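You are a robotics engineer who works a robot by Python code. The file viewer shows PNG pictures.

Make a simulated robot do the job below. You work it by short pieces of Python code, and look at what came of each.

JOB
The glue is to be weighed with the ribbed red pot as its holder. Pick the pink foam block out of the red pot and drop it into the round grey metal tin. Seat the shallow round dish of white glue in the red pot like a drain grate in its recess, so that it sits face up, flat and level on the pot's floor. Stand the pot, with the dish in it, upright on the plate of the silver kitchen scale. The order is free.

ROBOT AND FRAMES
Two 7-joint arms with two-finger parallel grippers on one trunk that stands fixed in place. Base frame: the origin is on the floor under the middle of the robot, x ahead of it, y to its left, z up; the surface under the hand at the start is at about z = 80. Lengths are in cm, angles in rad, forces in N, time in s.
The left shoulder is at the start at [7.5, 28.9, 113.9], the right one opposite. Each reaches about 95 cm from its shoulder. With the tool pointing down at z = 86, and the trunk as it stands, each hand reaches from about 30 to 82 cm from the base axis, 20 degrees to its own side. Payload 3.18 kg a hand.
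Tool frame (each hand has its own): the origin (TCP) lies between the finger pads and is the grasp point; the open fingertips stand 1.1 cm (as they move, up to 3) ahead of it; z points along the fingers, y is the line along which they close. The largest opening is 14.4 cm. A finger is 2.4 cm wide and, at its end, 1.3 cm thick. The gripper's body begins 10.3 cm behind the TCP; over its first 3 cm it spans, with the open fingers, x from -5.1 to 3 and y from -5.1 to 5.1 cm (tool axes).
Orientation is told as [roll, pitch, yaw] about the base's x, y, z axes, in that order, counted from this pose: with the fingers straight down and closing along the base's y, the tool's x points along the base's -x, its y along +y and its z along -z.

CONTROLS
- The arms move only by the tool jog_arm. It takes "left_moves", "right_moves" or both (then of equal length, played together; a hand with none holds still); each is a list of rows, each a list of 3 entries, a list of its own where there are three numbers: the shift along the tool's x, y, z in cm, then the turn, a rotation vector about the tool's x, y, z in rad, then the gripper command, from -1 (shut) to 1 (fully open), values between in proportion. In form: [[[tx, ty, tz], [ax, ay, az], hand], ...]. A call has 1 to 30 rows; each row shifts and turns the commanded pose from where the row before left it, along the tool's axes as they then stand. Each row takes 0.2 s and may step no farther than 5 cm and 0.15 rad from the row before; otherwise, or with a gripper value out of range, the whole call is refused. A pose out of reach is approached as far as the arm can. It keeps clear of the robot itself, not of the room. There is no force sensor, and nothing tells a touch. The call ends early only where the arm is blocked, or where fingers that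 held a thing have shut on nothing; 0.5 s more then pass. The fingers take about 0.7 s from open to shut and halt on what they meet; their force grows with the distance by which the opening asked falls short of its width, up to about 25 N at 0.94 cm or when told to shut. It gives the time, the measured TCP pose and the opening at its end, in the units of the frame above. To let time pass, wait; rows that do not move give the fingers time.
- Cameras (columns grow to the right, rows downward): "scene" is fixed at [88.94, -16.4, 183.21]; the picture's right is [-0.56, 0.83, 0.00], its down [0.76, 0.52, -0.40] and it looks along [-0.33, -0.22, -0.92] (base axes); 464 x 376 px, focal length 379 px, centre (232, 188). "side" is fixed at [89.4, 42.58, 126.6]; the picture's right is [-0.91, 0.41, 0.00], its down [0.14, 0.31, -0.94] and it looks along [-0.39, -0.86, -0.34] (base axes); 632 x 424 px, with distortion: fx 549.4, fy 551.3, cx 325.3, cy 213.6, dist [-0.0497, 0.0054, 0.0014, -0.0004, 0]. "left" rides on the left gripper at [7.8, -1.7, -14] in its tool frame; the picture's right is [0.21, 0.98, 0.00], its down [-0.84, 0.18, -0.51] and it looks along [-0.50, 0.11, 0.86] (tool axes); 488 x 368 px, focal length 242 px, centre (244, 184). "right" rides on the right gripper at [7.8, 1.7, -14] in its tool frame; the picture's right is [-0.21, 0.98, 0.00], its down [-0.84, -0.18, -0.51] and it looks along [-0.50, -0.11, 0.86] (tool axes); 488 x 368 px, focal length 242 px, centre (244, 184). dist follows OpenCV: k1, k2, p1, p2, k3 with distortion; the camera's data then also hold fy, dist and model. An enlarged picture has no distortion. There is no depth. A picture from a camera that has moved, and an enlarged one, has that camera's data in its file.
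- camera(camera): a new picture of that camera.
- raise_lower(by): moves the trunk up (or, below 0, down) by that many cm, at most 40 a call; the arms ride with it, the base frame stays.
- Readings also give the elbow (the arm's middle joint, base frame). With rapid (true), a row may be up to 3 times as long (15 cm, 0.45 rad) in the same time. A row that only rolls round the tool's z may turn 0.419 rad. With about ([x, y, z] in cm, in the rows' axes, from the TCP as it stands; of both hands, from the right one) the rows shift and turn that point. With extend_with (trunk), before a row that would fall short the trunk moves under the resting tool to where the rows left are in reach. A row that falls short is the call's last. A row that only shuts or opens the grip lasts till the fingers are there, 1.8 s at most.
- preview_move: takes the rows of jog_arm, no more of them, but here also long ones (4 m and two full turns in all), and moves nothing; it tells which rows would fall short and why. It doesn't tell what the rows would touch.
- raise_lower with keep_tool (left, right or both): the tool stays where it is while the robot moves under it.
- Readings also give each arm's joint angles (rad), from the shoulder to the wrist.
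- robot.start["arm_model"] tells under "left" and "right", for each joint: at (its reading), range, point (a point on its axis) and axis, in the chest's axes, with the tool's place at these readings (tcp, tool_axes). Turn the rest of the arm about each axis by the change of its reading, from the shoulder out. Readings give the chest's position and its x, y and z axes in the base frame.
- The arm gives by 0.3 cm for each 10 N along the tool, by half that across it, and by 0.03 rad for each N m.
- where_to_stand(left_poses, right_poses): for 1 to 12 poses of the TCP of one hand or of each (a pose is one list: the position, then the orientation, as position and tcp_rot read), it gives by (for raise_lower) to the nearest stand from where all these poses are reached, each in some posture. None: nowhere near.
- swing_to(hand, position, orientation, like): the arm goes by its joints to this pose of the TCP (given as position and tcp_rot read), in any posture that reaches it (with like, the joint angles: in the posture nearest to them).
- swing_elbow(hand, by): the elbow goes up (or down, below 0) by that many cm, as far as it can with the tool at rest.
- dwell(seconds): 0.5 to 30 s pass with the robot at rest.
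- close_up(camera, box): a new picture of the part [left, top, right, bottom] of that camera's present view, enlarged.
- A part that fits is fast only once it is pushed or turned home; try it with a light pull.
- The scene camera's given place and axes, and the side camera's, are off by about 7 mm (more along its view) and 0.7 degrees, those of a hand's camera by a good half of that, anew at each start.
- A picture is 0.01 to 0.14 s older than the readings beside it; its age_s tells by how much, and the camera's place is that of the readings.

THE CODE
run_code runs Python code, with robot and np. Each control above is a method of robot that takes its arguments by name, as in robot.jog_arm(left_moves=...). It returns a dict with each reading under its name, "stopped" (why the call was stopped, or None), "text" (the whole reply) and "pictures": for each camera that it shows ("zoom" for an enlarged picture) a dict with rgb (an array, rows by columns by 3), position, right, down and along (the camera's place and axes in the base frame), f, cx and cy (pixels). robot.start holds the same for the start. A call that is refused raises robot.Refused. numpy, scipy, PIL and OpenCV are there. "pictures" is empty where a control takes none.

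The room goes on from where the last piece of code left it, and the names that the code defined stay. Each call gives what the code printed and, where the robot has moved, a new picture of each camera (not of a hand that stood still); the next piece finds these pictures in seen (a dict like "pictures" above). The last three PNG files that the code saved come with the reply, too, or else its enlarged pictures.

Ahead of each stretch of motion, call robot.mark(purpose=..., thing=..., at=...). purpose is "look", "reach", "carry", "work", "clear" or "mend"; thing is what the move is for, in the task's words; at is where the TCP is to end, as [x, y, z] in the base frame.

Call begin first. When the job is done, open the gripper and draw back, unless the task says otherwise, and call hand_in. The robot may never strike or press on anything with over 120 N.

Request:
begin()

```text
The code runs in /workdir/runs/start0.
time_s: 0.0
left_position: [41.65, -4.97, 116.48]
left_tcp_rot: [-0.001, -0.001, 0.0]
left_gripper_width: 14.39
left_joint angles: [2.297, 0.059, -1.477, 1.504, -1.705, 2.131, -2.356]
left_elbow: [37.23, 28.21, 134.69]
right_position: [45.38, -47.33, 108.64]
right_tcp_rot: [0.0, -0.001, 0.0]
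right_gripper_width: 14.36
right_joint angles: [1.948, 1.292, -1.302, 1.874, -2.539, 2.77, 2.583]
right_elbow: [19.95, -62.87, 117.97]
trunk travel left (down, up): [-22.1, 14.9]
chest position: [5.55, -0.05, 114.06]
chest axes: [[0.9927, 0.0002, -0.1202], [-0.0002, 1.0, 0.0], [0.1202, 0.0, 0.9927]]
at 0 s; pictures: scene, right, left, side
```

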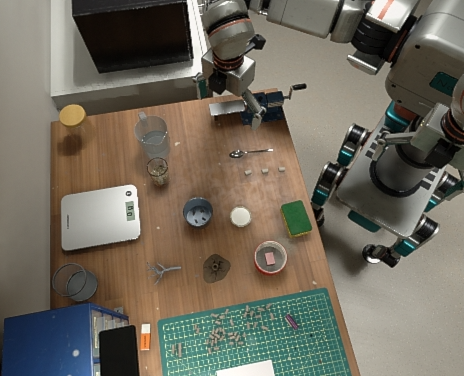

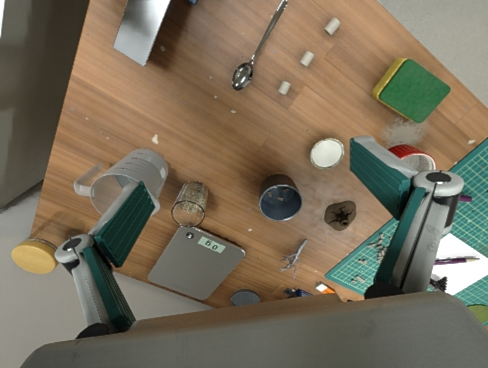

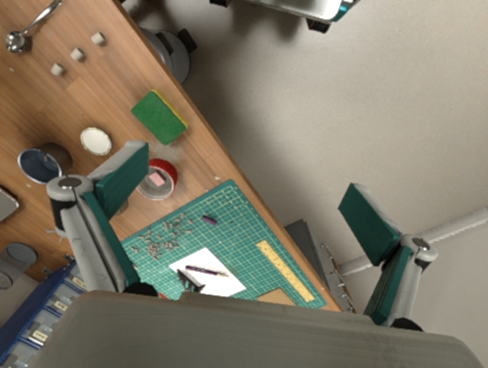

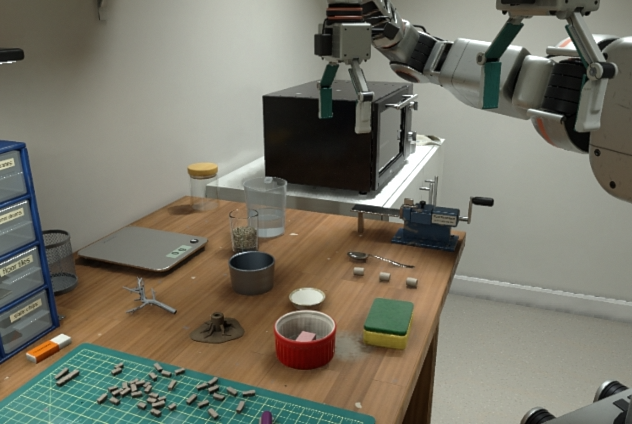

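```python
from PIL import Image
import cv2
print(robot.start.keys())
for k,v in robot.start['pictures'].items():
    print(k,{a:b for a,b in v.items() if a!='rgb'})
print(robot.start['arm_model'])
z1=robot.close_up(camera='side',box=[215,240,355,380])
z2=robot.close_up(camera='scene',box=[175,185,295,285])
z3=robot.close_up(camera='scene',box=[50,170,150,260])
for z in (z1,z2,z3):
    print({a:(b if a!='rgb' else b.shape) for a,b in z['pictures']['zoom'].items()})
```

```text
dict_keys(['stopped', 'text', 'time_s', 'left_position', 'left_tcp_rot', 'left_gripper_width', 'left_joint angles', 'left_elbow', 'right_position', 'right_tcp_rot', 'right_gripper_width', 'right_joint angles', 'right_elbow', 'trunk travel left (down, up)', 'chest position', 'chest axes', 'pictures', 'arm_model'])
scene {'position': array([ 88.94, -16.4 , 183.21]), 'right': array([-0.564 ,  0.8258,  0.    ]), 'down': array([ 0.7584,  0.518 , -0.3957]), 'along': array([-0.3268, -0.2232, -0.9184]), 'f': 379.1, 'cx': 232.0, 'cy': 188.0, 'age_s': 0.104}
right {'position': array([ 37.43, -45.78, 122.59]), 'right': array([2.085e-01, 9.780e-01, 2.000e-04]), 'down': array([ 0.8425, -0.1797,  0.5078]), 'along': array([ 0.4967, -0.1057, -0.8615]), 'f': 241.5, 'cx': 244.0, 'cy': 184.0, 'age_s': 0.037}
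left {'position': array([ 33.69,  -6.51, 130.44]), 'right': array([-0.2089,  0.9779,  0.0017]), 'down': array([0.8431, 0.1791, 0.507 ]), 'along': array([ 0.4955,  0.1074, -0.862 ]), 'f': 241.5, 'cx': 244.0, 'cy': 184.0, 'age_s': 0.048}
side {'position': array([ 89.4 ,  42.58, 126.6 ]), 'right': array([-0.9106,  0.4133,  0.    ]), 'down': array([ 0.1389,  0.3061, -0.9418]), 'along': array([-0.3892, -0.8576, -0.3361]), 'f': 549.4, 'cx': 325.3, 'cy': 213.6, 'fy': 551.3, 'dist': array([-0.0497,  0.0054,  0.0014, -0.0004,  0.    ]), 'model': 'radial', 'age_s': 0.073}
{'left': {'at': [2.29616, 0.06004, -1.4762, 1.50517, -1.70519, 2.13122, -2.35567], 'range': [[-1.15192, 2.96706], [-0.40143, 2.56563], [-2.56563, 2.56563], [0.03491, 2.51327], [-2.86234, 2.86234], [-2.86234, 2.86234], [-3.00197, 3.00197]], 'point': [[2.0, 21.56, 0.0], [2.0, 28.86, 0.0], [10.16, 29.51, 7.23], [29.13, 27.93, 24.45], [31.8, 17.71, 28.14], [32.51, -4.86, 31.65], [33.17, -4.86, 26.19]], 'axis': [[0.0, -1.0, 0.0], [-0.6634, 0.0, 0.7483], [-0.7469, -0.0601, -0.6622], [0.6646, -0.0942, -0.7412], [-0.0311, 0.9877, -0.1534], [0.5479, 0.6122, 0.5701], [-0.1202, 0.0001, 0.9928]], 'slides': [False, False, False, False, False, False, False], 'tcp': [35.53, -4.86, 6.73], 'tool_axes': [[-0.9928, -0.0002, -0.1202], [-0.0002, 1.0, -0.0002], [0.1202, -0.0001, -0.9928]]}, 'right': {'at': [1.94831, 1.29119, -1.30236, 1.87466, -2.53963, 2.76984, 2.58256], 'range': [[-1.15192, 2.96706], [-0.40143, 2.56563], [-2.56563, 2.56563], [0.03491, 2.51327], [-2.86234, 2.86234], [-2.86234, 2.86234], [-3.00197, 3.00197]], 'point': [[2.0, -21.56, 0.0], [2.0, -28.86, 0.0], [4.8, -39.36, 1.11], [13.73, -63.01, 5.54], [22.22, -59.81, 12.1], [37.11, -47.44, 24.23], [37.78, -47.44, 18.77]], 'axis': [[0.0, -1.0, 0.0], [0.3686, 0.0, -0.9296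], [0.2566, -0.9612, 0.1017], [-0.5924, -0.0732, 0.8023], [0.6519, 0.5415, 0.5308], [0.5168, 0.7338, -0.441], [0.1202, 0.0004, -0.9928]], 'slides': [False, False, False, False, False, False, False], 'tcp': [40.13, -47.43, -0.69], 'tool_axes': [[-0.9928, 0.001, -0.1202], [0.001, 1.0, 0.0005], [0.1202, 0.0004, -0.9928]]}}
{'position': array([ 89.4 ,  42.58, 126.6 ]), 'right': array([-0.9106,  0.4133,  0.    ]), 'down': array([ 0.1389,  0.3061, -0.9418]), 'along': array([-0.3892, -0.8576, -0.3361]), 'f': 1649.7, 'cx': 437.5, 'cy': -79.1, 'age_s': 0.073, 'rgb': (421, 632, 3)}
{'position': array([ 88.94, -16.4 , 183.21]), 'right': array([-0.564 ,  0.8258,  0.    ]), 'down': array([ 0.7584,  0.518 , -0.3957]), 'along': array([-0.3268, -0.2232, -0.9184]), 'f': 1425.5, 'cx': 220.7, 'cy': 11.3, 'age_s': 0.104, 'rgb': (376, 464, 3)}
{'position': array([ 88.94, -16.4 , 183.21]), 'right': array([-0.564 ,  0.8258,  0.    ]), 'down': array([ 0.7584,  0.518 , -0.3957]), 'along': array([-0.3268, -0.2232, -0.9184]), 'f': 1583.9, 'cx': 783.5, 'cy': 75.2, 'age_s': 0.104, 'rgb': (376, 464, 3)}
at 0 s; pictures: 002_zoom.png, 003_zoom.png, 004_zoom.png
```

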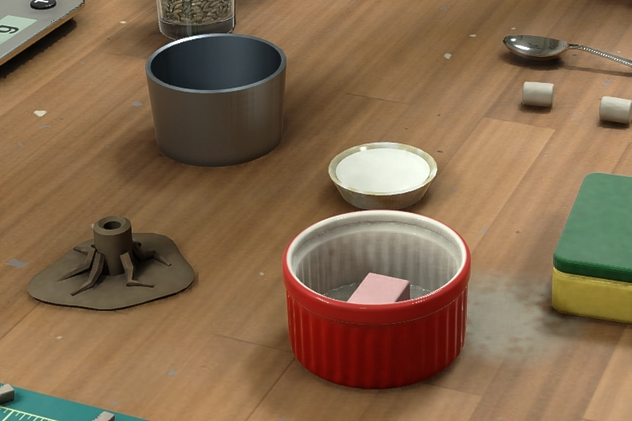

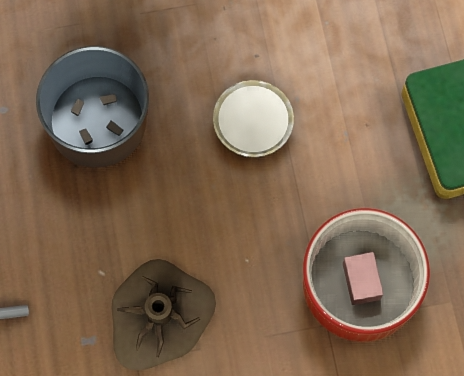

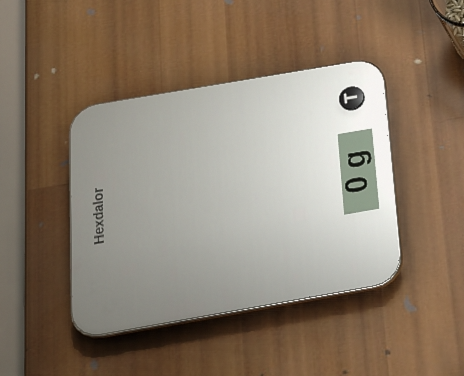

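```python
def cu(cam,box):
    return robot.close_up(camera=cam,box=box)['pictures']['zoom']
def ray(p,u,v):
    x=(u-p['cx'])/p['f']; y=(v-p['cy'])/p.get('fy',p['f'])
    if 'dist' in p:
        q=cv2.undistortPoints(np.array([[[x,y]]],float),np.eye(3),np.array(p['dist']))[0,0]; x,y=q
    d=np.array(p['along'])+x*np.array(p['right'])+y*np.array(p['down'])
    return np.array(p['position'],float),d/np.linalg.norm(d)
def onz(p,u,v,z):
    o,d=ray(p,u,v); return o+d*(z-o[2])/d[2]
def proj(p,P):
    P=np.atleast_2d(P)-np.array(p['position'])
    z=P@np.array(p['along']); x=P@np.array(p['right'])/z; y=P@np.array(p['down'])/z
    if 'dist' in p:
        k1,k2,p1,p2,k3=p['dist']; r2=x*x+y*y; s=1+k1*r2+k2*r2*r2
        x,y=x*s+2*p1*x*y+p2*(r2+2*x*x), y*s+p1*(r2+2*y*y)+2*p2*x*y
    return np.c_[p['cx']+p['f']*x,p['cy']+p.get('fy',p['f'])*y]
def tri(*obs):
    A=np.zeros((3,3));b=np.zeros(3);R=[]
    for p,u,v in obs:
        o,d=ray(p,u,v);M=np.eye(3)-np.outer(d,d);A+=M;b+=M@o;R.append((o,M))
    X=np.linalg.solve(A,b)
    return X,[round(float(np.linalg.norm(M@(X-o))),2) for o,M in R]
def save(p,name,s=2):
    im=Image.fromarray(p['rgb'] if isinstance(p,dict) else p); im=im.resize((im.width*s,im.height*s),Image.BICUBIC); im.save(name)
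Z={}
Z['side_pot']=cu('side',[255,302,360,372]); Z['side_dish']=cu('side',[255,265,360,335])
Z['sc_pot']=cu('scene',[232,227,309,289]); Z['sc_dish']=cu('scene',[178,183,255,245])
save(Z['side_pot'],'a.png');save(Z['side_dish'],'b.png');save(Z['sc_pot'],'c.png')
```

```text
at 0 s; pictures: a.png, b.png, c.png
```

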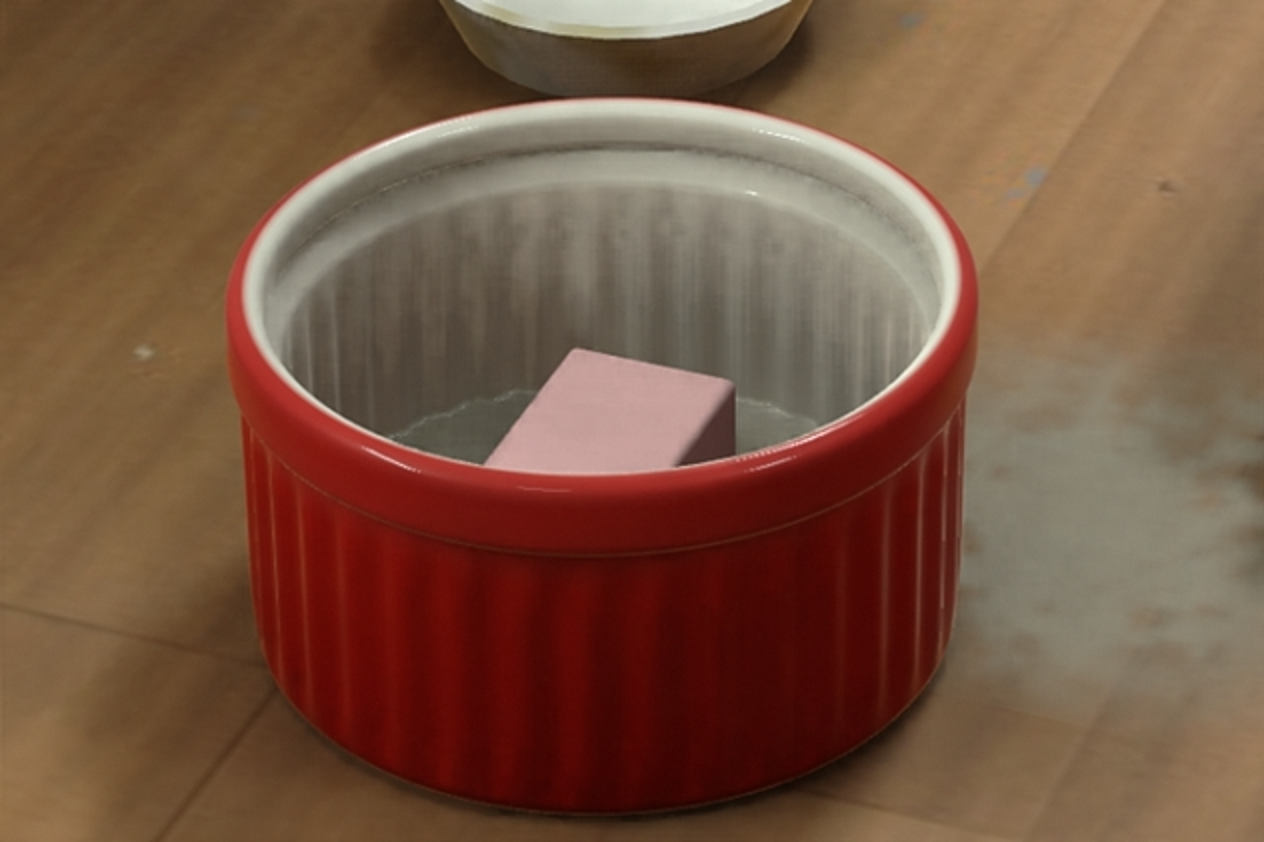

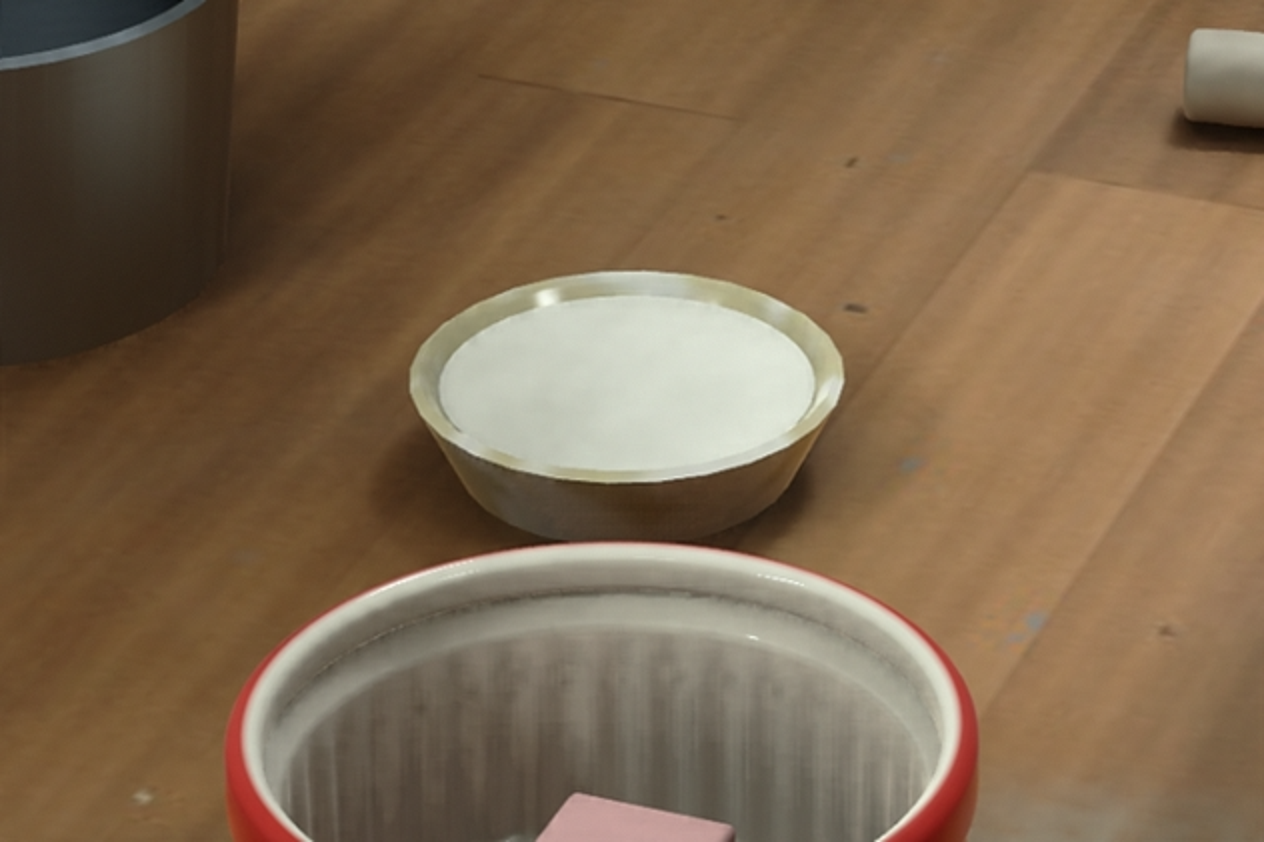

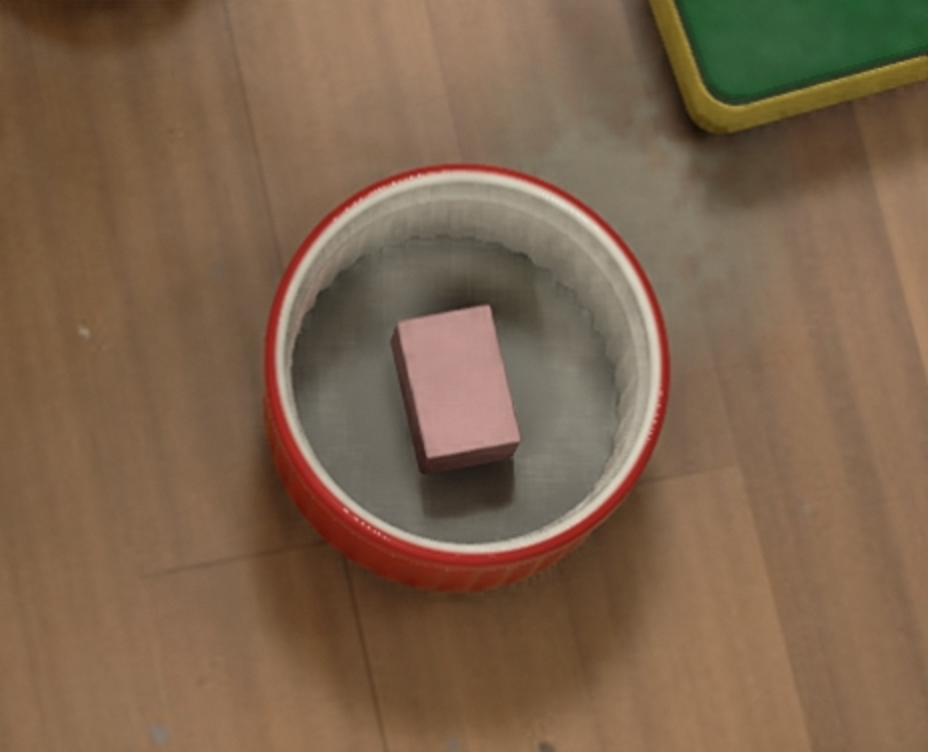

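```python
Z['r_dish']=cu('right',[287,122,368,184]); Z['l_dish']=cu('left',[55,110,136,172])
Z['l_pot']=cu('left',[117,149,198,211])
save(Z['sc_dish'],'a.png');save(Z['r_dish'],'b.png');save(Z['l_pot'],'c.png')
```

```text
at 0 s; pictures: a.png, b.png, c.png
```

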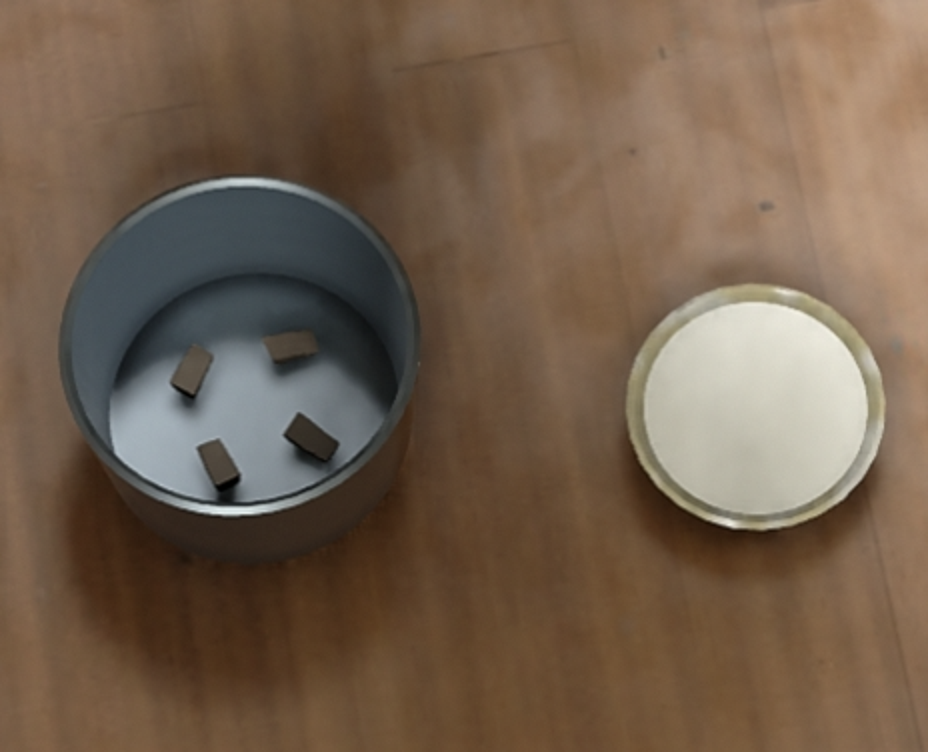

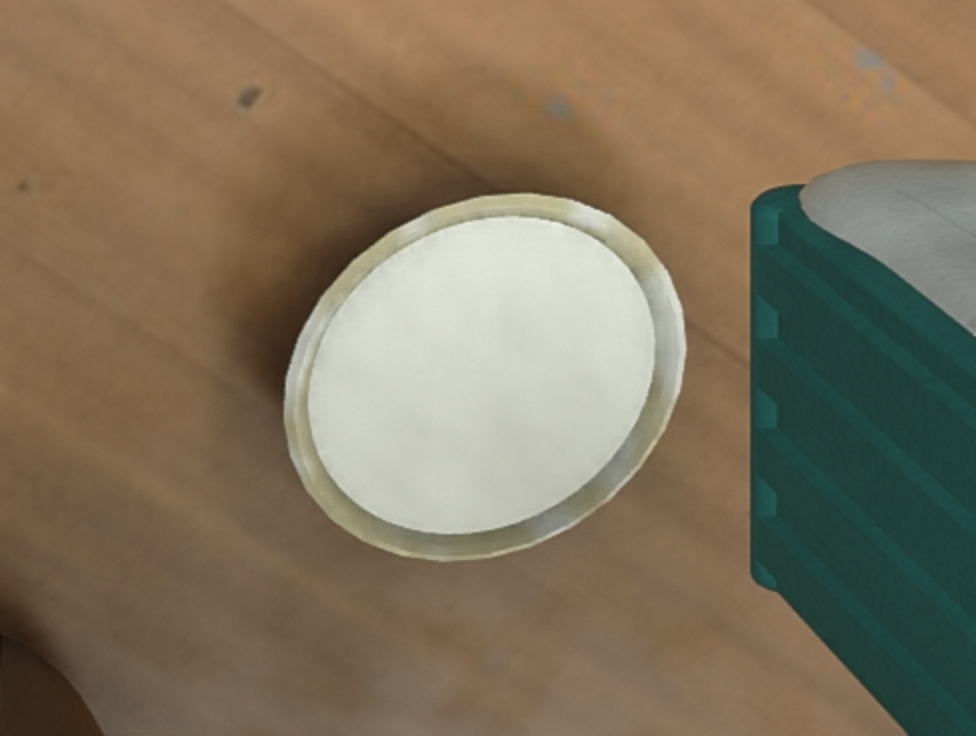

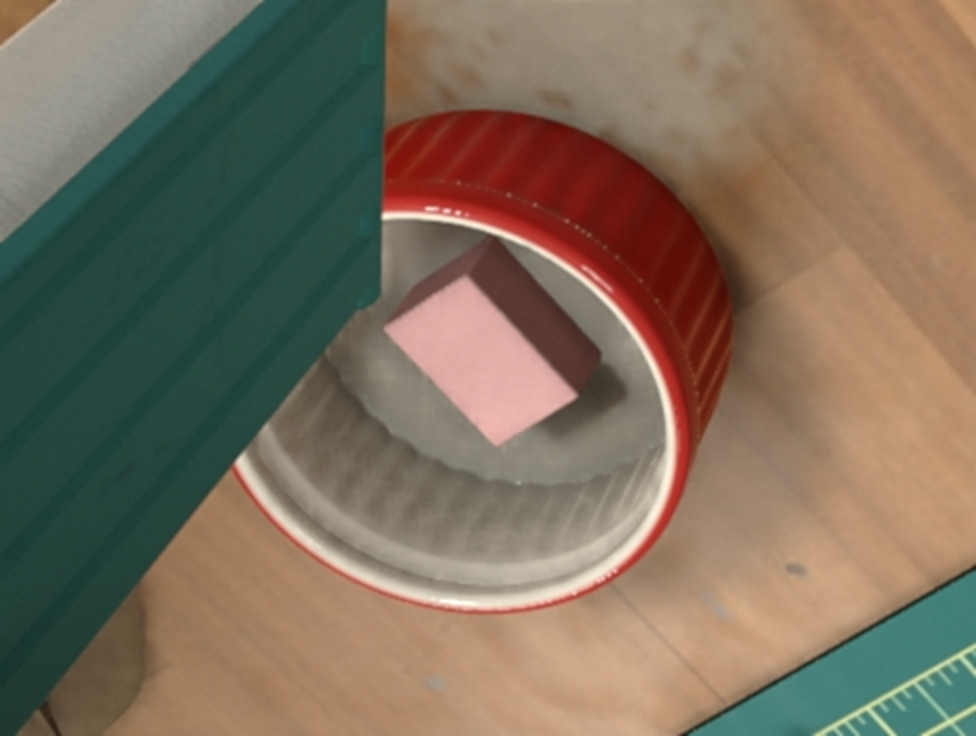

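```python
def T2(*obs): return tri(*[(Z[k],u/2,v/2) for k,u,v in obs])
np.set_printoptions(precision=2,suppress=True)
print('spot',T2(('sc_dish',766,206),('r_dish',249,97),('side_dish',855,308)))
print('spot2',T2(('sc_dish',632,151),('r_dish',23,186),('side_dish',721,217)))
print('spot3',T2(('sc_pot',546,747),('l_pot',796,569)))
print('b1',T2(('sc_pot',398,322),('l_pot',385,327),('side_pot',575,348)))
print('b2',T2(('sc_pot',490,306),('l_pot',466,275),('side_pot',733,381)))
print('b3',T2(('sc_pot',519,441),('l_pot',577,397)))
print('b4',T2(('sc_pot',427,459),('l_pot',497,446)))
print('b3 bottom',T2(('sc_pot',513,457),('l_pot',602,354)))
print('dish',T2(('sc_dish',756,407),('r_dish',485,377),('side_dish',627,376)))
from scipy.optimize import least_squares
def circ(p,pts,z,s=2):
    P=np.array([onz(p,u/s,v/s,z) for u,v in pts])
    f=lambda q:np.hypot(P[:,0]-q[0],P[:,1]-q[1])-q[2]
    r=least_squares(f,[*P[:,:2].mean(0),3]); return r.x, np.abs(r.fun).max().round(2)
for z in (81,81.5,82):
    print(z,'dish',circ(Z['sc_dish'],[(627,405),(885,408),(755,284),(757,530)],z),circ(Z['r_dish'],[(285,400),(686,345),(520,193),(450,561)],z),circ(Z['side_dish'],[(410,380),(845,378),(630,270),(620,484)],z))
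for z in (84,84.5,85,85.5):
    print(z,'pot',circ(Z['sc_pot'],[(266,365),(670,368),(465,164),(470,566)],z),circ(Z['side_pot'],[(227,305),(978,300),(605,96),(600,497)],z),circ(Z['l_pot'],[(233,468),(480,614),(640,565),(695,440),(400,197)],z))
```

```text
spot (array([ 53.35, -37.26,  80.4 ]), [0.59, 0.29, 0.46])
spot2 (array([ 54.01, -40.76,  80.44]), [0.59, 0.3, 0.46])
spot3 (array([ 69.56, -14.68,  79.82]), [0.4, 0.4])
b1 (array([ 63.72, -22.33,  83.13]), [0.5, 0.55, 0.4])
b2 (array([ 62.26, -20.84,  83.15]), [0.5, 0.53, 0.39])
b3 (array([ 64.72, -18.74,  82.23]), [0.34, 0.34])
b4 (array([ 66.2 , -20.23,  82.19]), [0.33, 0.33])
b3 bottom (array([ 64.7 , -18.71,  80.55]), [0.34, 0.34])
dish (array([ 58.15, -34.35,  81.72]), [0.57, 0.3, 0.45])
81 dish (array([ 58.45, -34.22,   3.05]), np.float64(0.01)) (array([ 58.36, -34.38,   3.11]), np.float64(0.01)) (array([ 57.07, -36.31,   3.2 ]), np.float64(0.05))
81.5 dish (array([ 58.6 , -34.13,   3.04]), np.float64(0.01)) (array([ 58.11, -34.52,   3.08]), np.float64(0.01)) (array([ 57.43, -35.45,   3.16]), np.float64(0.05))
82 dish (array([ 58.75, -34.05,   3.02]), np.float64(0.01)) (array([ 57.86, -34.65,   3.04]), np.float64(0.01)) (array([ 57.78, -34.58,   3.13]), np.float64(0.05))
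84 pot (array([ 64.2 , -20.87,   4.44]), np.float64(0.01)) (array([ 62.99, -22.81,   4.62]), np.float64(0.02)) (array([ 64.52, -20.25,   4.53]), np.float64(0.01))
84.5 pot (array([ 64.32, -20.85,   4.42]), np.float64(0.01)) (array([ 63.3 , -22.04,   4.56]), np.float64(0.02)) (array([ 64.19, -20.11,   4.48]), np.float64(0.01))
85 pot (array([ 64.45, -20.83,   4.4 ]), np.float64(0.01)) (array([ 63.61, -21.27,   4.51]), np.float64(0.02)) (array([ 63.85, -19.96,   4.43]), np.float64(0.01))
85.5 pot (array([ 64.57, -20.81,   4.37]), np.float64(0.01)) (array([ 63.92, -20.5 ,   4.45]), np.float64(0.02)) (array([ 63.52, -19.81,   4.38]), np.float64(0.01))
at 0 s; pictures: none, as the robot has not moved
```

```python
Z['side_lf']=cu('side',[455,40,625,153]); Z['side_rf']=cu('side',[285,60,405,140])
Z['r_f']=cu('right',[335,120,445,203])
save(Z['side_lf'],'a.png');save(Z['side_rf'],'b.png');save(Z['r_f'],'c.png')
```

```text
at 0 s; pictures: a.png, b.png, c.png
```

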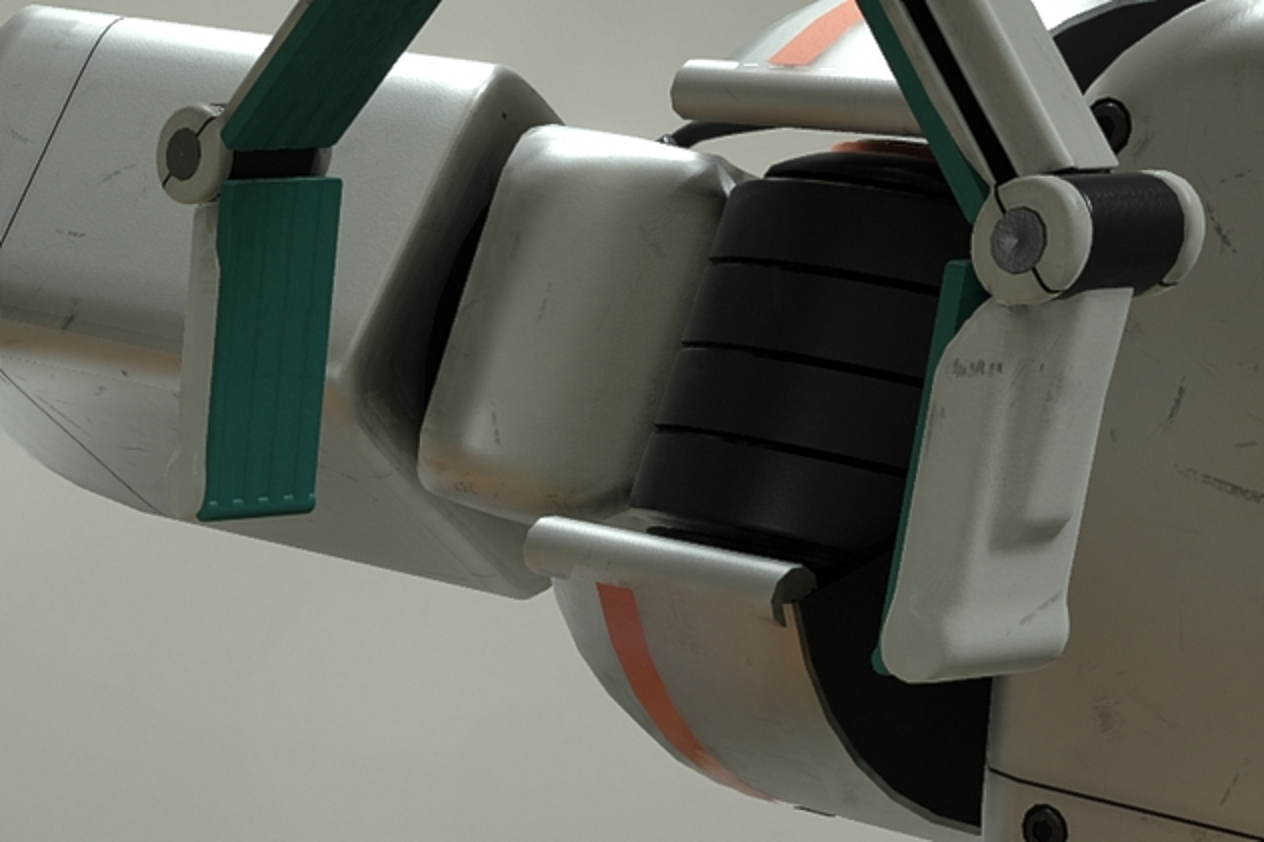

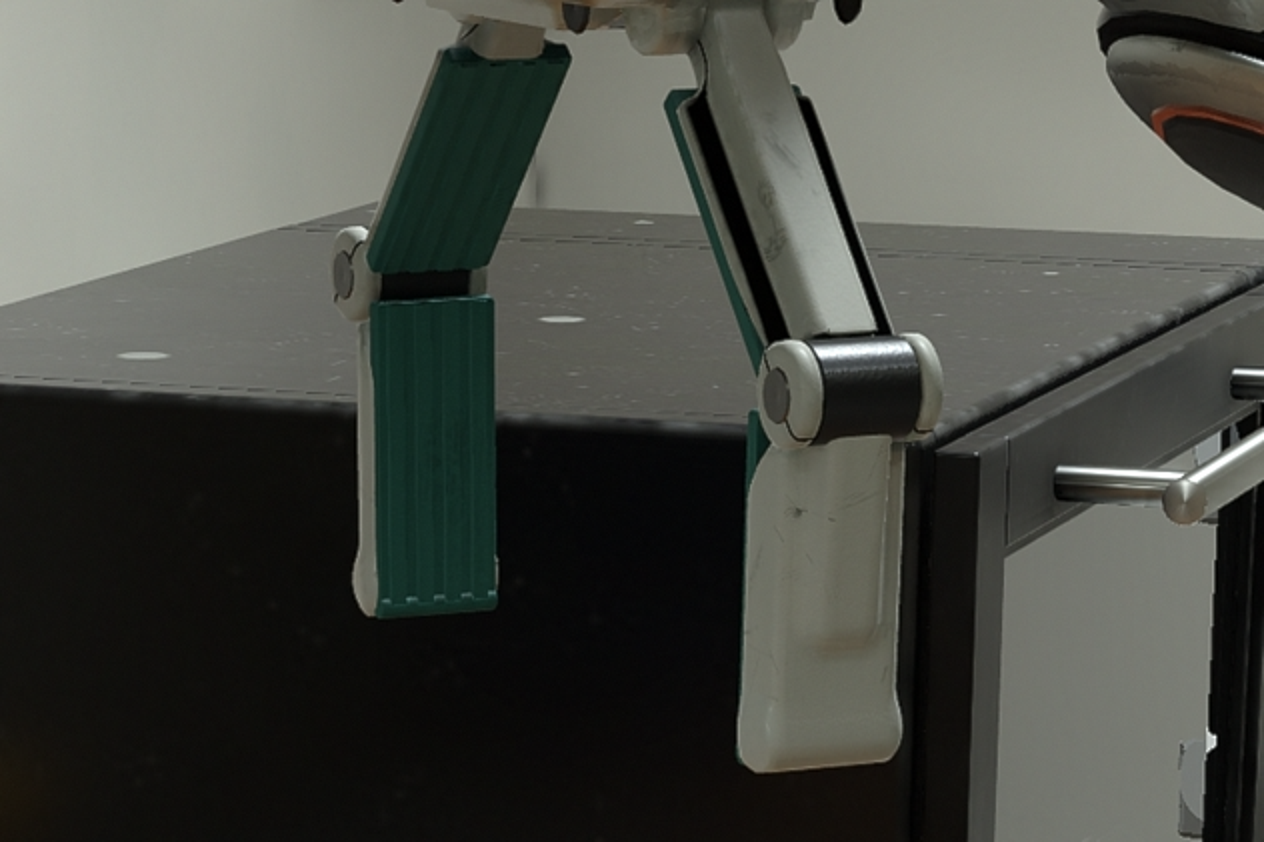

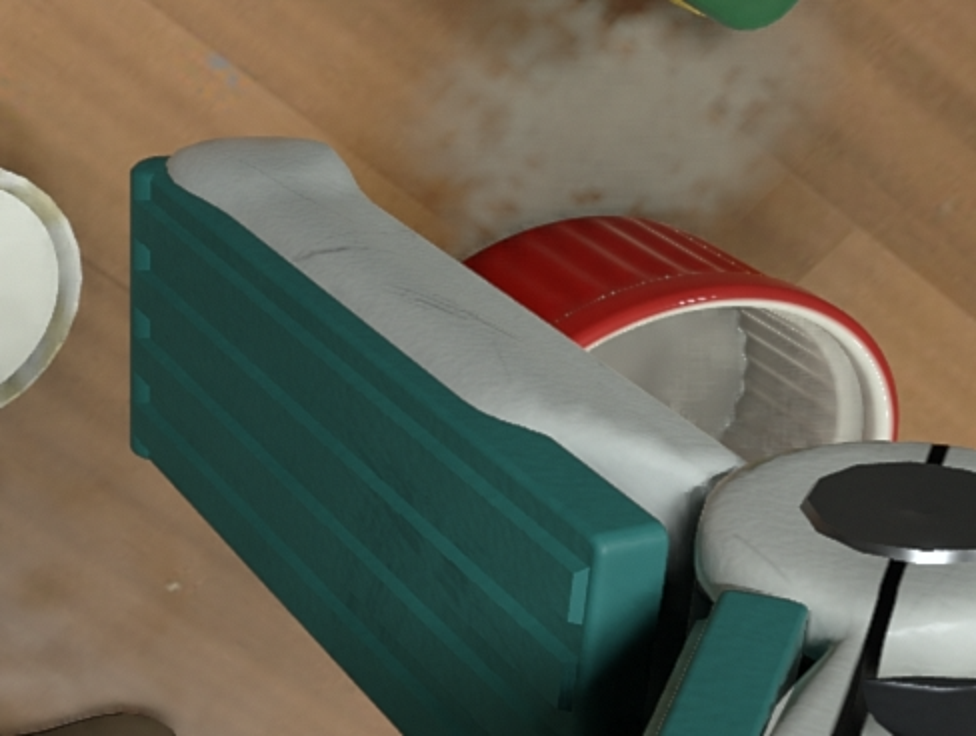

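```python
Z['side_scale']=cu('side',[65,195,225,302]); Z['r_scale']=cu('right',[135,205,265,303]); Z['sc_scale']=z3['pictures']['zoom']
save(Z['side_scale'],'a.png');save(Z['r_scale'],'b.png');save(Z['sc_scale'],'c.png')
for z in (85,85.5,86):
    print(z,'tin',circ(Z['sc_dish'],[(60,350),(420,345),(240,176),(235,517)],z),circ(z1['pictures']['zoom'],[(146,67),(287,62),(218,33),(215,94)],z,1))
for uv in [(75,108),(378,58),(403,280),(72,340),(351,98),(357,172),(230,200)]:
    print(uv,onz(Z['sc_scale'],*uv,82))
```

```text
85 tin (array([ 65.04, -44.06,   4.11]), np.float64(0.01)) (array([ 63.89, -45.93,   4.34]), np.float64(0.11))
85.5 tin (array([ 65.16, -43.92,   4.09]), np.float64(0.01)) (array([ 64.19, -44.86,   4.29]), np.float64(0.11))
86 tin (array([ 65.28, -43.78,   4.07]), np.float64(0.01)) (array([ 64.5 , -43.8 ,   4.24]), np.float64(0.11))
(75, 108) [ 82.52 -79.96  82.  ]
(378, 58) [ 67.83 -65.14  82.  ]
(403, 280) [ 79.21 -53.42  82.  ]
(72, 340) [ 94.42 -68.58  82.  ]
(351, 98) [ 71.21 -64.73  82.  ]
(357, 172) [ 75.13 -60.84  82.  ]
(230, 200) [ 81.48 -66.6   82.  ]
at 0 s; pictures: a.png, b.png, c.png
```

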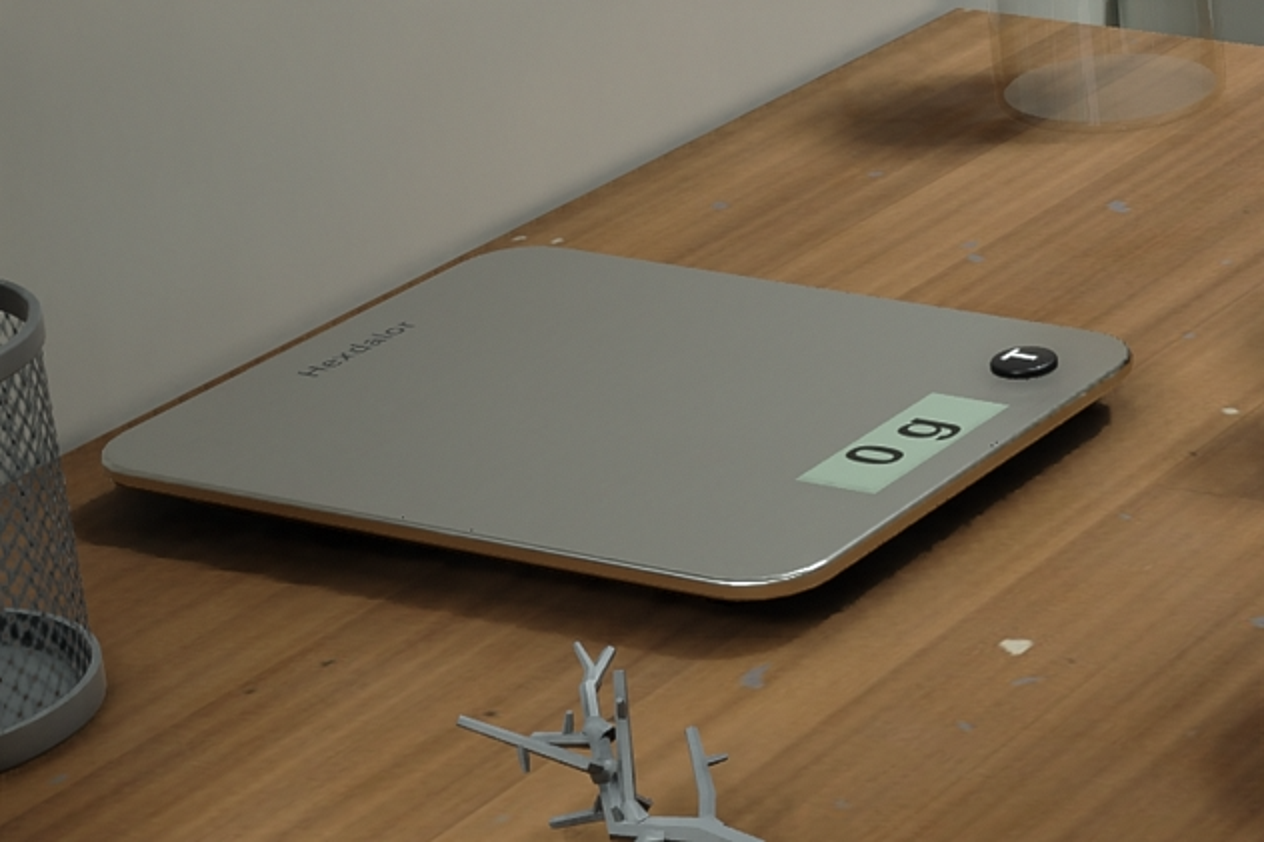

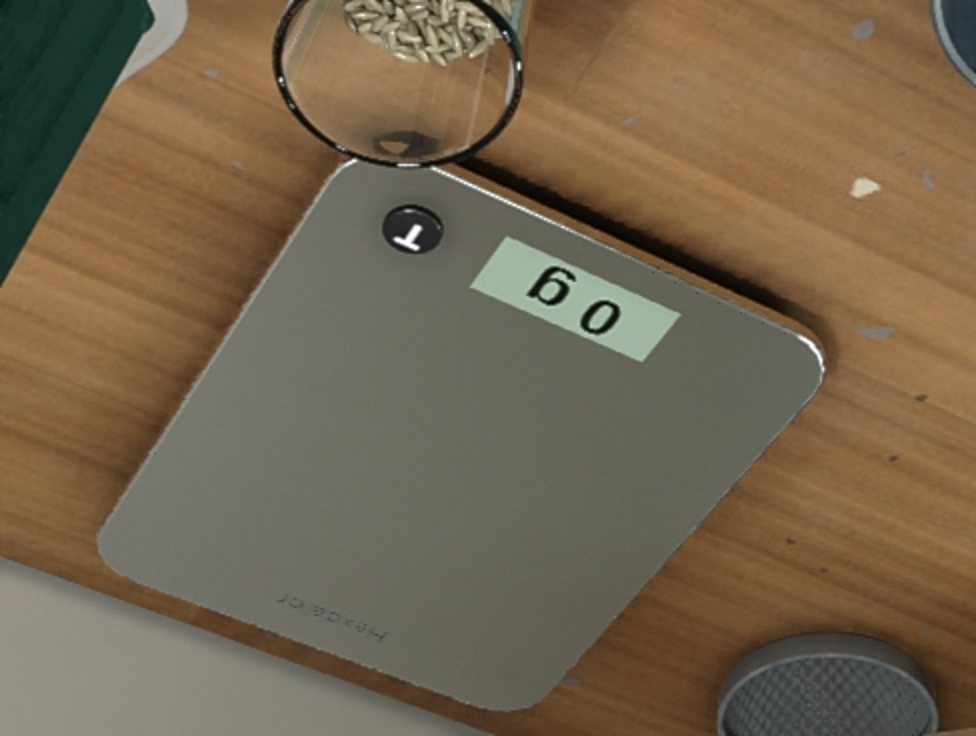

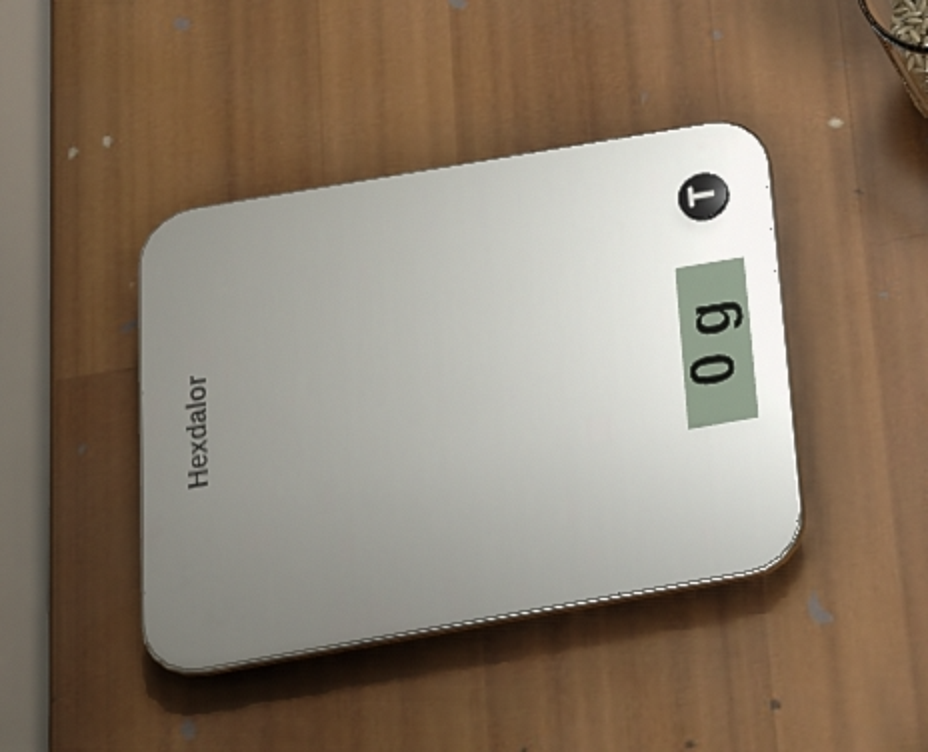

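```python
print(T2(('sc_scale',676,268),('r_scale',470,286),('side_scale',934,393)))
print(T2(('sc_scale',744,257),('r_scale',506,236),('side_scale',1009,404)))
print(T2(('sc_scale',758,417),('r_scale',681,314),('side_scale',874,493)))
print(T2(('sc_scale',689,429),('r_scale',642,362),('side_scale',795,480)))
print('table',T2(('sc_scale',776,705),('r_scale',921,398)))
from scipy.spatial.transform import Rotation as Rot
R0=np.diag([-1.,1,-1])
def RM(rpy): return Rot.from_euler('xyz',rpy).as_matrix()@R0
print(RM([0,-0.7,-0.5]))
for pitch in (0,-0.3,-0.5,-0.7,-0.9,-1.1):
    r=robot.where_to_stand(right_poses=[[81,-66.5,86,0,pitch,-0.5],[81,-66.5,92,0,pitch,-0.5]])
    print(pitch,r['text'])
print(robot.where_to_stand(right_poses=[[64.3,-20.5,84,0,0,0.72],[65,-44,90,0,0,0.72],[58,-34,84,0,0,0.72]])['text'])
print(robot.where_to_stand(left_poses=[[64.3,-20.5,84,0,0,0.72],[65,-44,90,0,0,0]])['text'])
```

```text
(array([ 73.45, -63.81,  82.64]), [0.51, 0.29, 0.32])
(array([ 71.81, -62.18,  82.63]), [0.54, 0.3, 0.33])
(array([ 75.99, -58.01,  82.58]), [0.47, 0.24, 0.31])
(array([ 77.64, -59.65,  82.6 ]), [0.46, 0.25, 0.29])
table (array([ 83.42, -51.93,  80.17]), [0.19, 0.19])
[[-0.67  0.48  0.57]
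 [ 0.37  0.88 -0.31]
 [-0.64  0.   -0.76]]
0 by: None
-0.3 by: None
-0.5 by: -20.0
-0.7 by: -20.0
-0.9 by: -20.0
-1.1 by: -10.0
by: -10.0
by: None
at 0 s; pictures: scene, side
```

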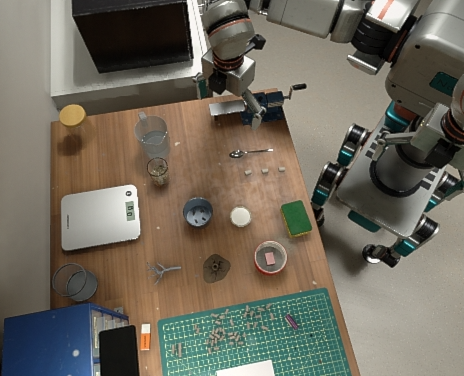

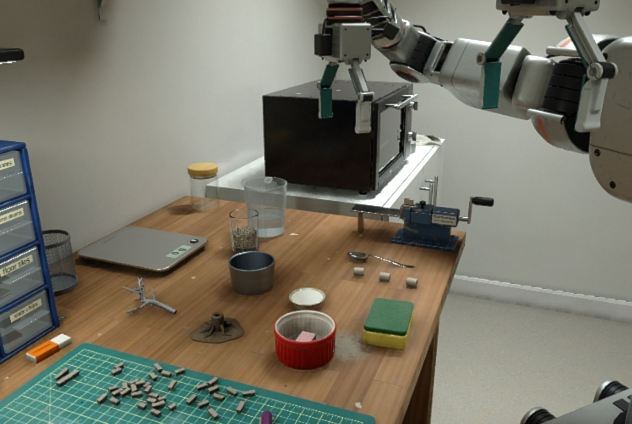

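```python
S=robot.start['pictures']
print('glass top',tri((S['scene'],157.5,167),(S['side'],244,213),(S['right'],188,214)))
print('jug top',tri((S['scene'],151,130),(S['side'],265,183),(S['right'],115,197)))
print('crank',tri((S['scene'],299,87),(S['side'],483,202)))
print('microwave top corner',tri((S['side'],372,101),(S['scene'],187,0)))
print('microwave low corner',tri((S['side'],372,192),(S['scene'],193,60)))
print('tree',tri((S['side'],139,277),(S['scene'],150,268)))
print('sponge',tri((S['side'],390,314),(S['scene'],297,217)))
print('table edge',onz(S['scene'],280,95,80),onz(S['scene'],354,370,80))
print('wall edge',onz(S['scene'],51,125,80),onz(S['scene'],53,300,80))
print('mesh cup',tri((S['side'],50,238),(S['scene'],69,280)))
AM=robot.start['arm_model']['right']
def fk(q,cp,ca):
    T=np.eye(4);pts=[]
    for i in range(7):
        p=np.array(AM['point'][i]);a=np.array(AM['axis'][i]);a=a/np.linalg.norm(a)
        pts.append((T@np.r_[p,1])[:3])
        R=Rot.from_rotvec(a*(q[i]-AM['at'][i])).as_matrix()
        M=np.eye(4);M[:3,:3]=R;M[:3,3]=p-R@p;T=T@M
    tcp=(T@np.r_[AM['tcp'],1])[:3];Rt=T[:3,:3]@np.array(AM['tool_axes']).T
    C=np.array(ca).T
    return np.array(cp)+C@tcp,C@Rt,np.array(cp)+np.array(pts)@C.T
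st=robot.start
cp0=np.array(st['chest position']);ca0=np.array(st['chest axes']);q0=np.array(st['right_joint angles'])
print(fk(q0,cp0,ca0))
lo,hi=np.array(AM['range']).T
def ik(P,R,q,cp,ca):
    def f(x):
        p,r,_=fk(x,cp,ca)
        return np.r_[p-P,30*Rot.from_matrix(r@R.T).as_rotvec(),0.3*(x-q)]
    r=least_squares(f,np.clip(q,lo+1e-3,hi-1e-3),bounds=(lo,hi));return r.x,np.linalg.norm(r.fun[:6])
from scipy.spatial.transform import Slerp
def simpath(q,cp,ca,P1,R1,cp1=None,n=10):
    P0,Ra,_=fk(q,cp,ca);sl=Slerp([0,1],Rot.from_matrix([Ra,R1]));e=0
    cp1=cp if cp1 is None else cp1
    for t in np.linspace(0,1,n+1)[1:]:
        q,er=ik(P0+(np.array(P1)-P0)*t,sl(t).as_matrix(),q,cp+(cp1-cp)*t,ca);e=max(e,er)
    pts=fk(q,cp1,ca)[2]
    print(np.array(P1),'q',q,'err',round(e,2),'elbow',pts[3],'wrist',pts[5]);return q
cp1=cp0-[0,0,20]
q=simpath(q0,cp0,ca0,[64,-20.5,113],RM([0,0,.705]))
q=simpath(q,cp0,ca0,[64,-20.5,93],RM([0,0,.705]),cp1)
q=simpath(q,cp1,ca0,[64,-20.5,84],RM([0,0,.705]))
q=simpath(q,cp1,ca0,[65,-44,89],RM([0,0,.705]))
q=simpath(q,cp1,ca0,[58,-34,84],RM([0,0,1.15]))
q=simpath(q,cp1,ca0,[64,-20.5,88],RM([0,0,1.15]))
qa=simpath(q,cp1,ca0,[64,-20.5,85],RM([0,0.6,2.7]))
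qa=simpath(qa,cp1,ca0,[81,-66.5,87],RM([0,0.6,2.64]))
qb=simpath(q,cp1,ca0,[64,-20.5,85],RM([0,-0.6,0.3]))
qb=simpath(qb,cp1,ca0,[81,-66.5,87],RM([0,-0.6,-0.6]))
```

```text
glass top (array([ 61.14, -60.55,  88.68]), [0.68, 0.44, 0.37])
jug top (array([ 53.7 , -68.47,  91.88]), [1.19, 0.48, 0.85])
crank (array([ 17.07, -40.55,  91.16]), [0.63, 0.63])
microwave top corner (array([ 22.23, -77.19, 107.28]), [0.13, 0.13])
microwave low corner (array([ 21.72, -77.81,  83.35]), [0.4, 0.4])
tree (array([ 84.17, -44.68,  86.3 ]), [0.44, 0.44])
sponge (array([ 50.26, -20.66,  83.9 ]), [0.41, 0.41])
table edge [ 15.52 -47.28  80.  ] [75.51 10.72 80.  ]
wall edge [  66.72 -101.56   80.  ] [105.25 -62.27  80.  ]
mesh cup (array([ 97.46, -57.69,  90.66]), [0.57, 0.57])
(array([ 45.3 , -47.5 , 108.55]), array([[-1.,  0., -0.],
       [ 0.,  1.,  0.],
       [ 0.,  0., -1.]]), array([[  7.54, -21.61, 113.82],
       [  7.54, -28.91, 113.82],
       [ 10.45, -39.41, 114.58],
       [ 19.83, -63.07, 117.9 ],
       [ 29.05, -59.88, 123.39],
       [ 45.31, -47.54, 133.65],
       [ 45.31, -47.53, 128.15]]))
[ 64.  -20.5 113. ] q [ 2.    0.41 -1.39  1.16 -2.46  2.57  2.2 ] err 0.0 elbow [ 40.34 -40.59 124.87] wrist [ 64.  -20.5 138.1]
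[ 64.  -20.5  93. ] q [ 2.    0.41 -1.39  1.16 -2.46  2.57  2.2 ] err 0.0 elbow [ 40.34 -40.59 104.87] wrist [ 64.  -20.5 118.1]
[ 64.  -20.5  84. ] q [ 1.79  0.47 -1.29  1.32 -2.51  2.45  2.36] err 0.0 elbow [ 41.11 -42.69  98.05] wrist [ 64.  -20.5 109.1]
[ 65 -44  89] q [ 1.99  0.77 -1.5   1.11 -2.47  2.48  1.82] err 0.0 elbow [ 34.42 -52.12 102.39] wrist [ 65.  -44.  114.1]
[ 58 -34  84] q [ 1.85  0.86 -1.37  1.61 -2.36  2.41  1.86] err 0.0 elbow [ 33.31 -54.38  98.47] wrist [ 58.  -34.  109.1]
[ 64.  -20.5  88. ] q [ 1.92  0.46 -1.39  1.26 -2.39  2.43  1.9 ] err 0.0 elbow [ 40.58 -42.13 102.05] wrist [ 64.  -20.5 113.1]
[ 64.  -20.5  85. ] q [ 2.05  0.56 -1.69  1.84 -2.52  2.01  1.02] err 0.0 elbow [ 38.1  -45.54 104.96] wrist [ 51.18 -14.45 105.71]
[ 81.  -66.5  87. ] q [ 1.92  0.66 -1.58  0.43 -2.18  1.43 -0.13] err 0.02 elbow [ 37.37 -48.85 100.65] wrist [ 68.54 -59.67 107.7 ]
[ 64.  -20.5  85. ] q [ 1.36  0.63 -0.77  1.92 -2.86  2.22  3.  ] err 0.88 elbow [ 37.24 -48.67  85.95] wrist [ 51.   -25.35 106.07]
[ 81.  -66.5  87. ] q [ 1.79  0.59 -0.92  0.4  -2.86  1.58  2.99] err 0.73 elbow [ 38.81 -47.16  98.69] wrist [ 69.28 -58.49 107.71]
at 0 s; pictures: none, as the robot has not moved
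```

```python
Z['side_m']=cu('side',[345,150,510,260]); Z['sc_m']=cu('scene',[205,60,315,149]); Z['sc_arm']=cu('scene',[200,0,440,194])
save(Z['side_m'],'a.png');save(Z['sc_m'],'b.png');save(Z['sc_arm'],'c.png')
```

```text
at 0 s; pictures: a.png, b.png, c.png
```

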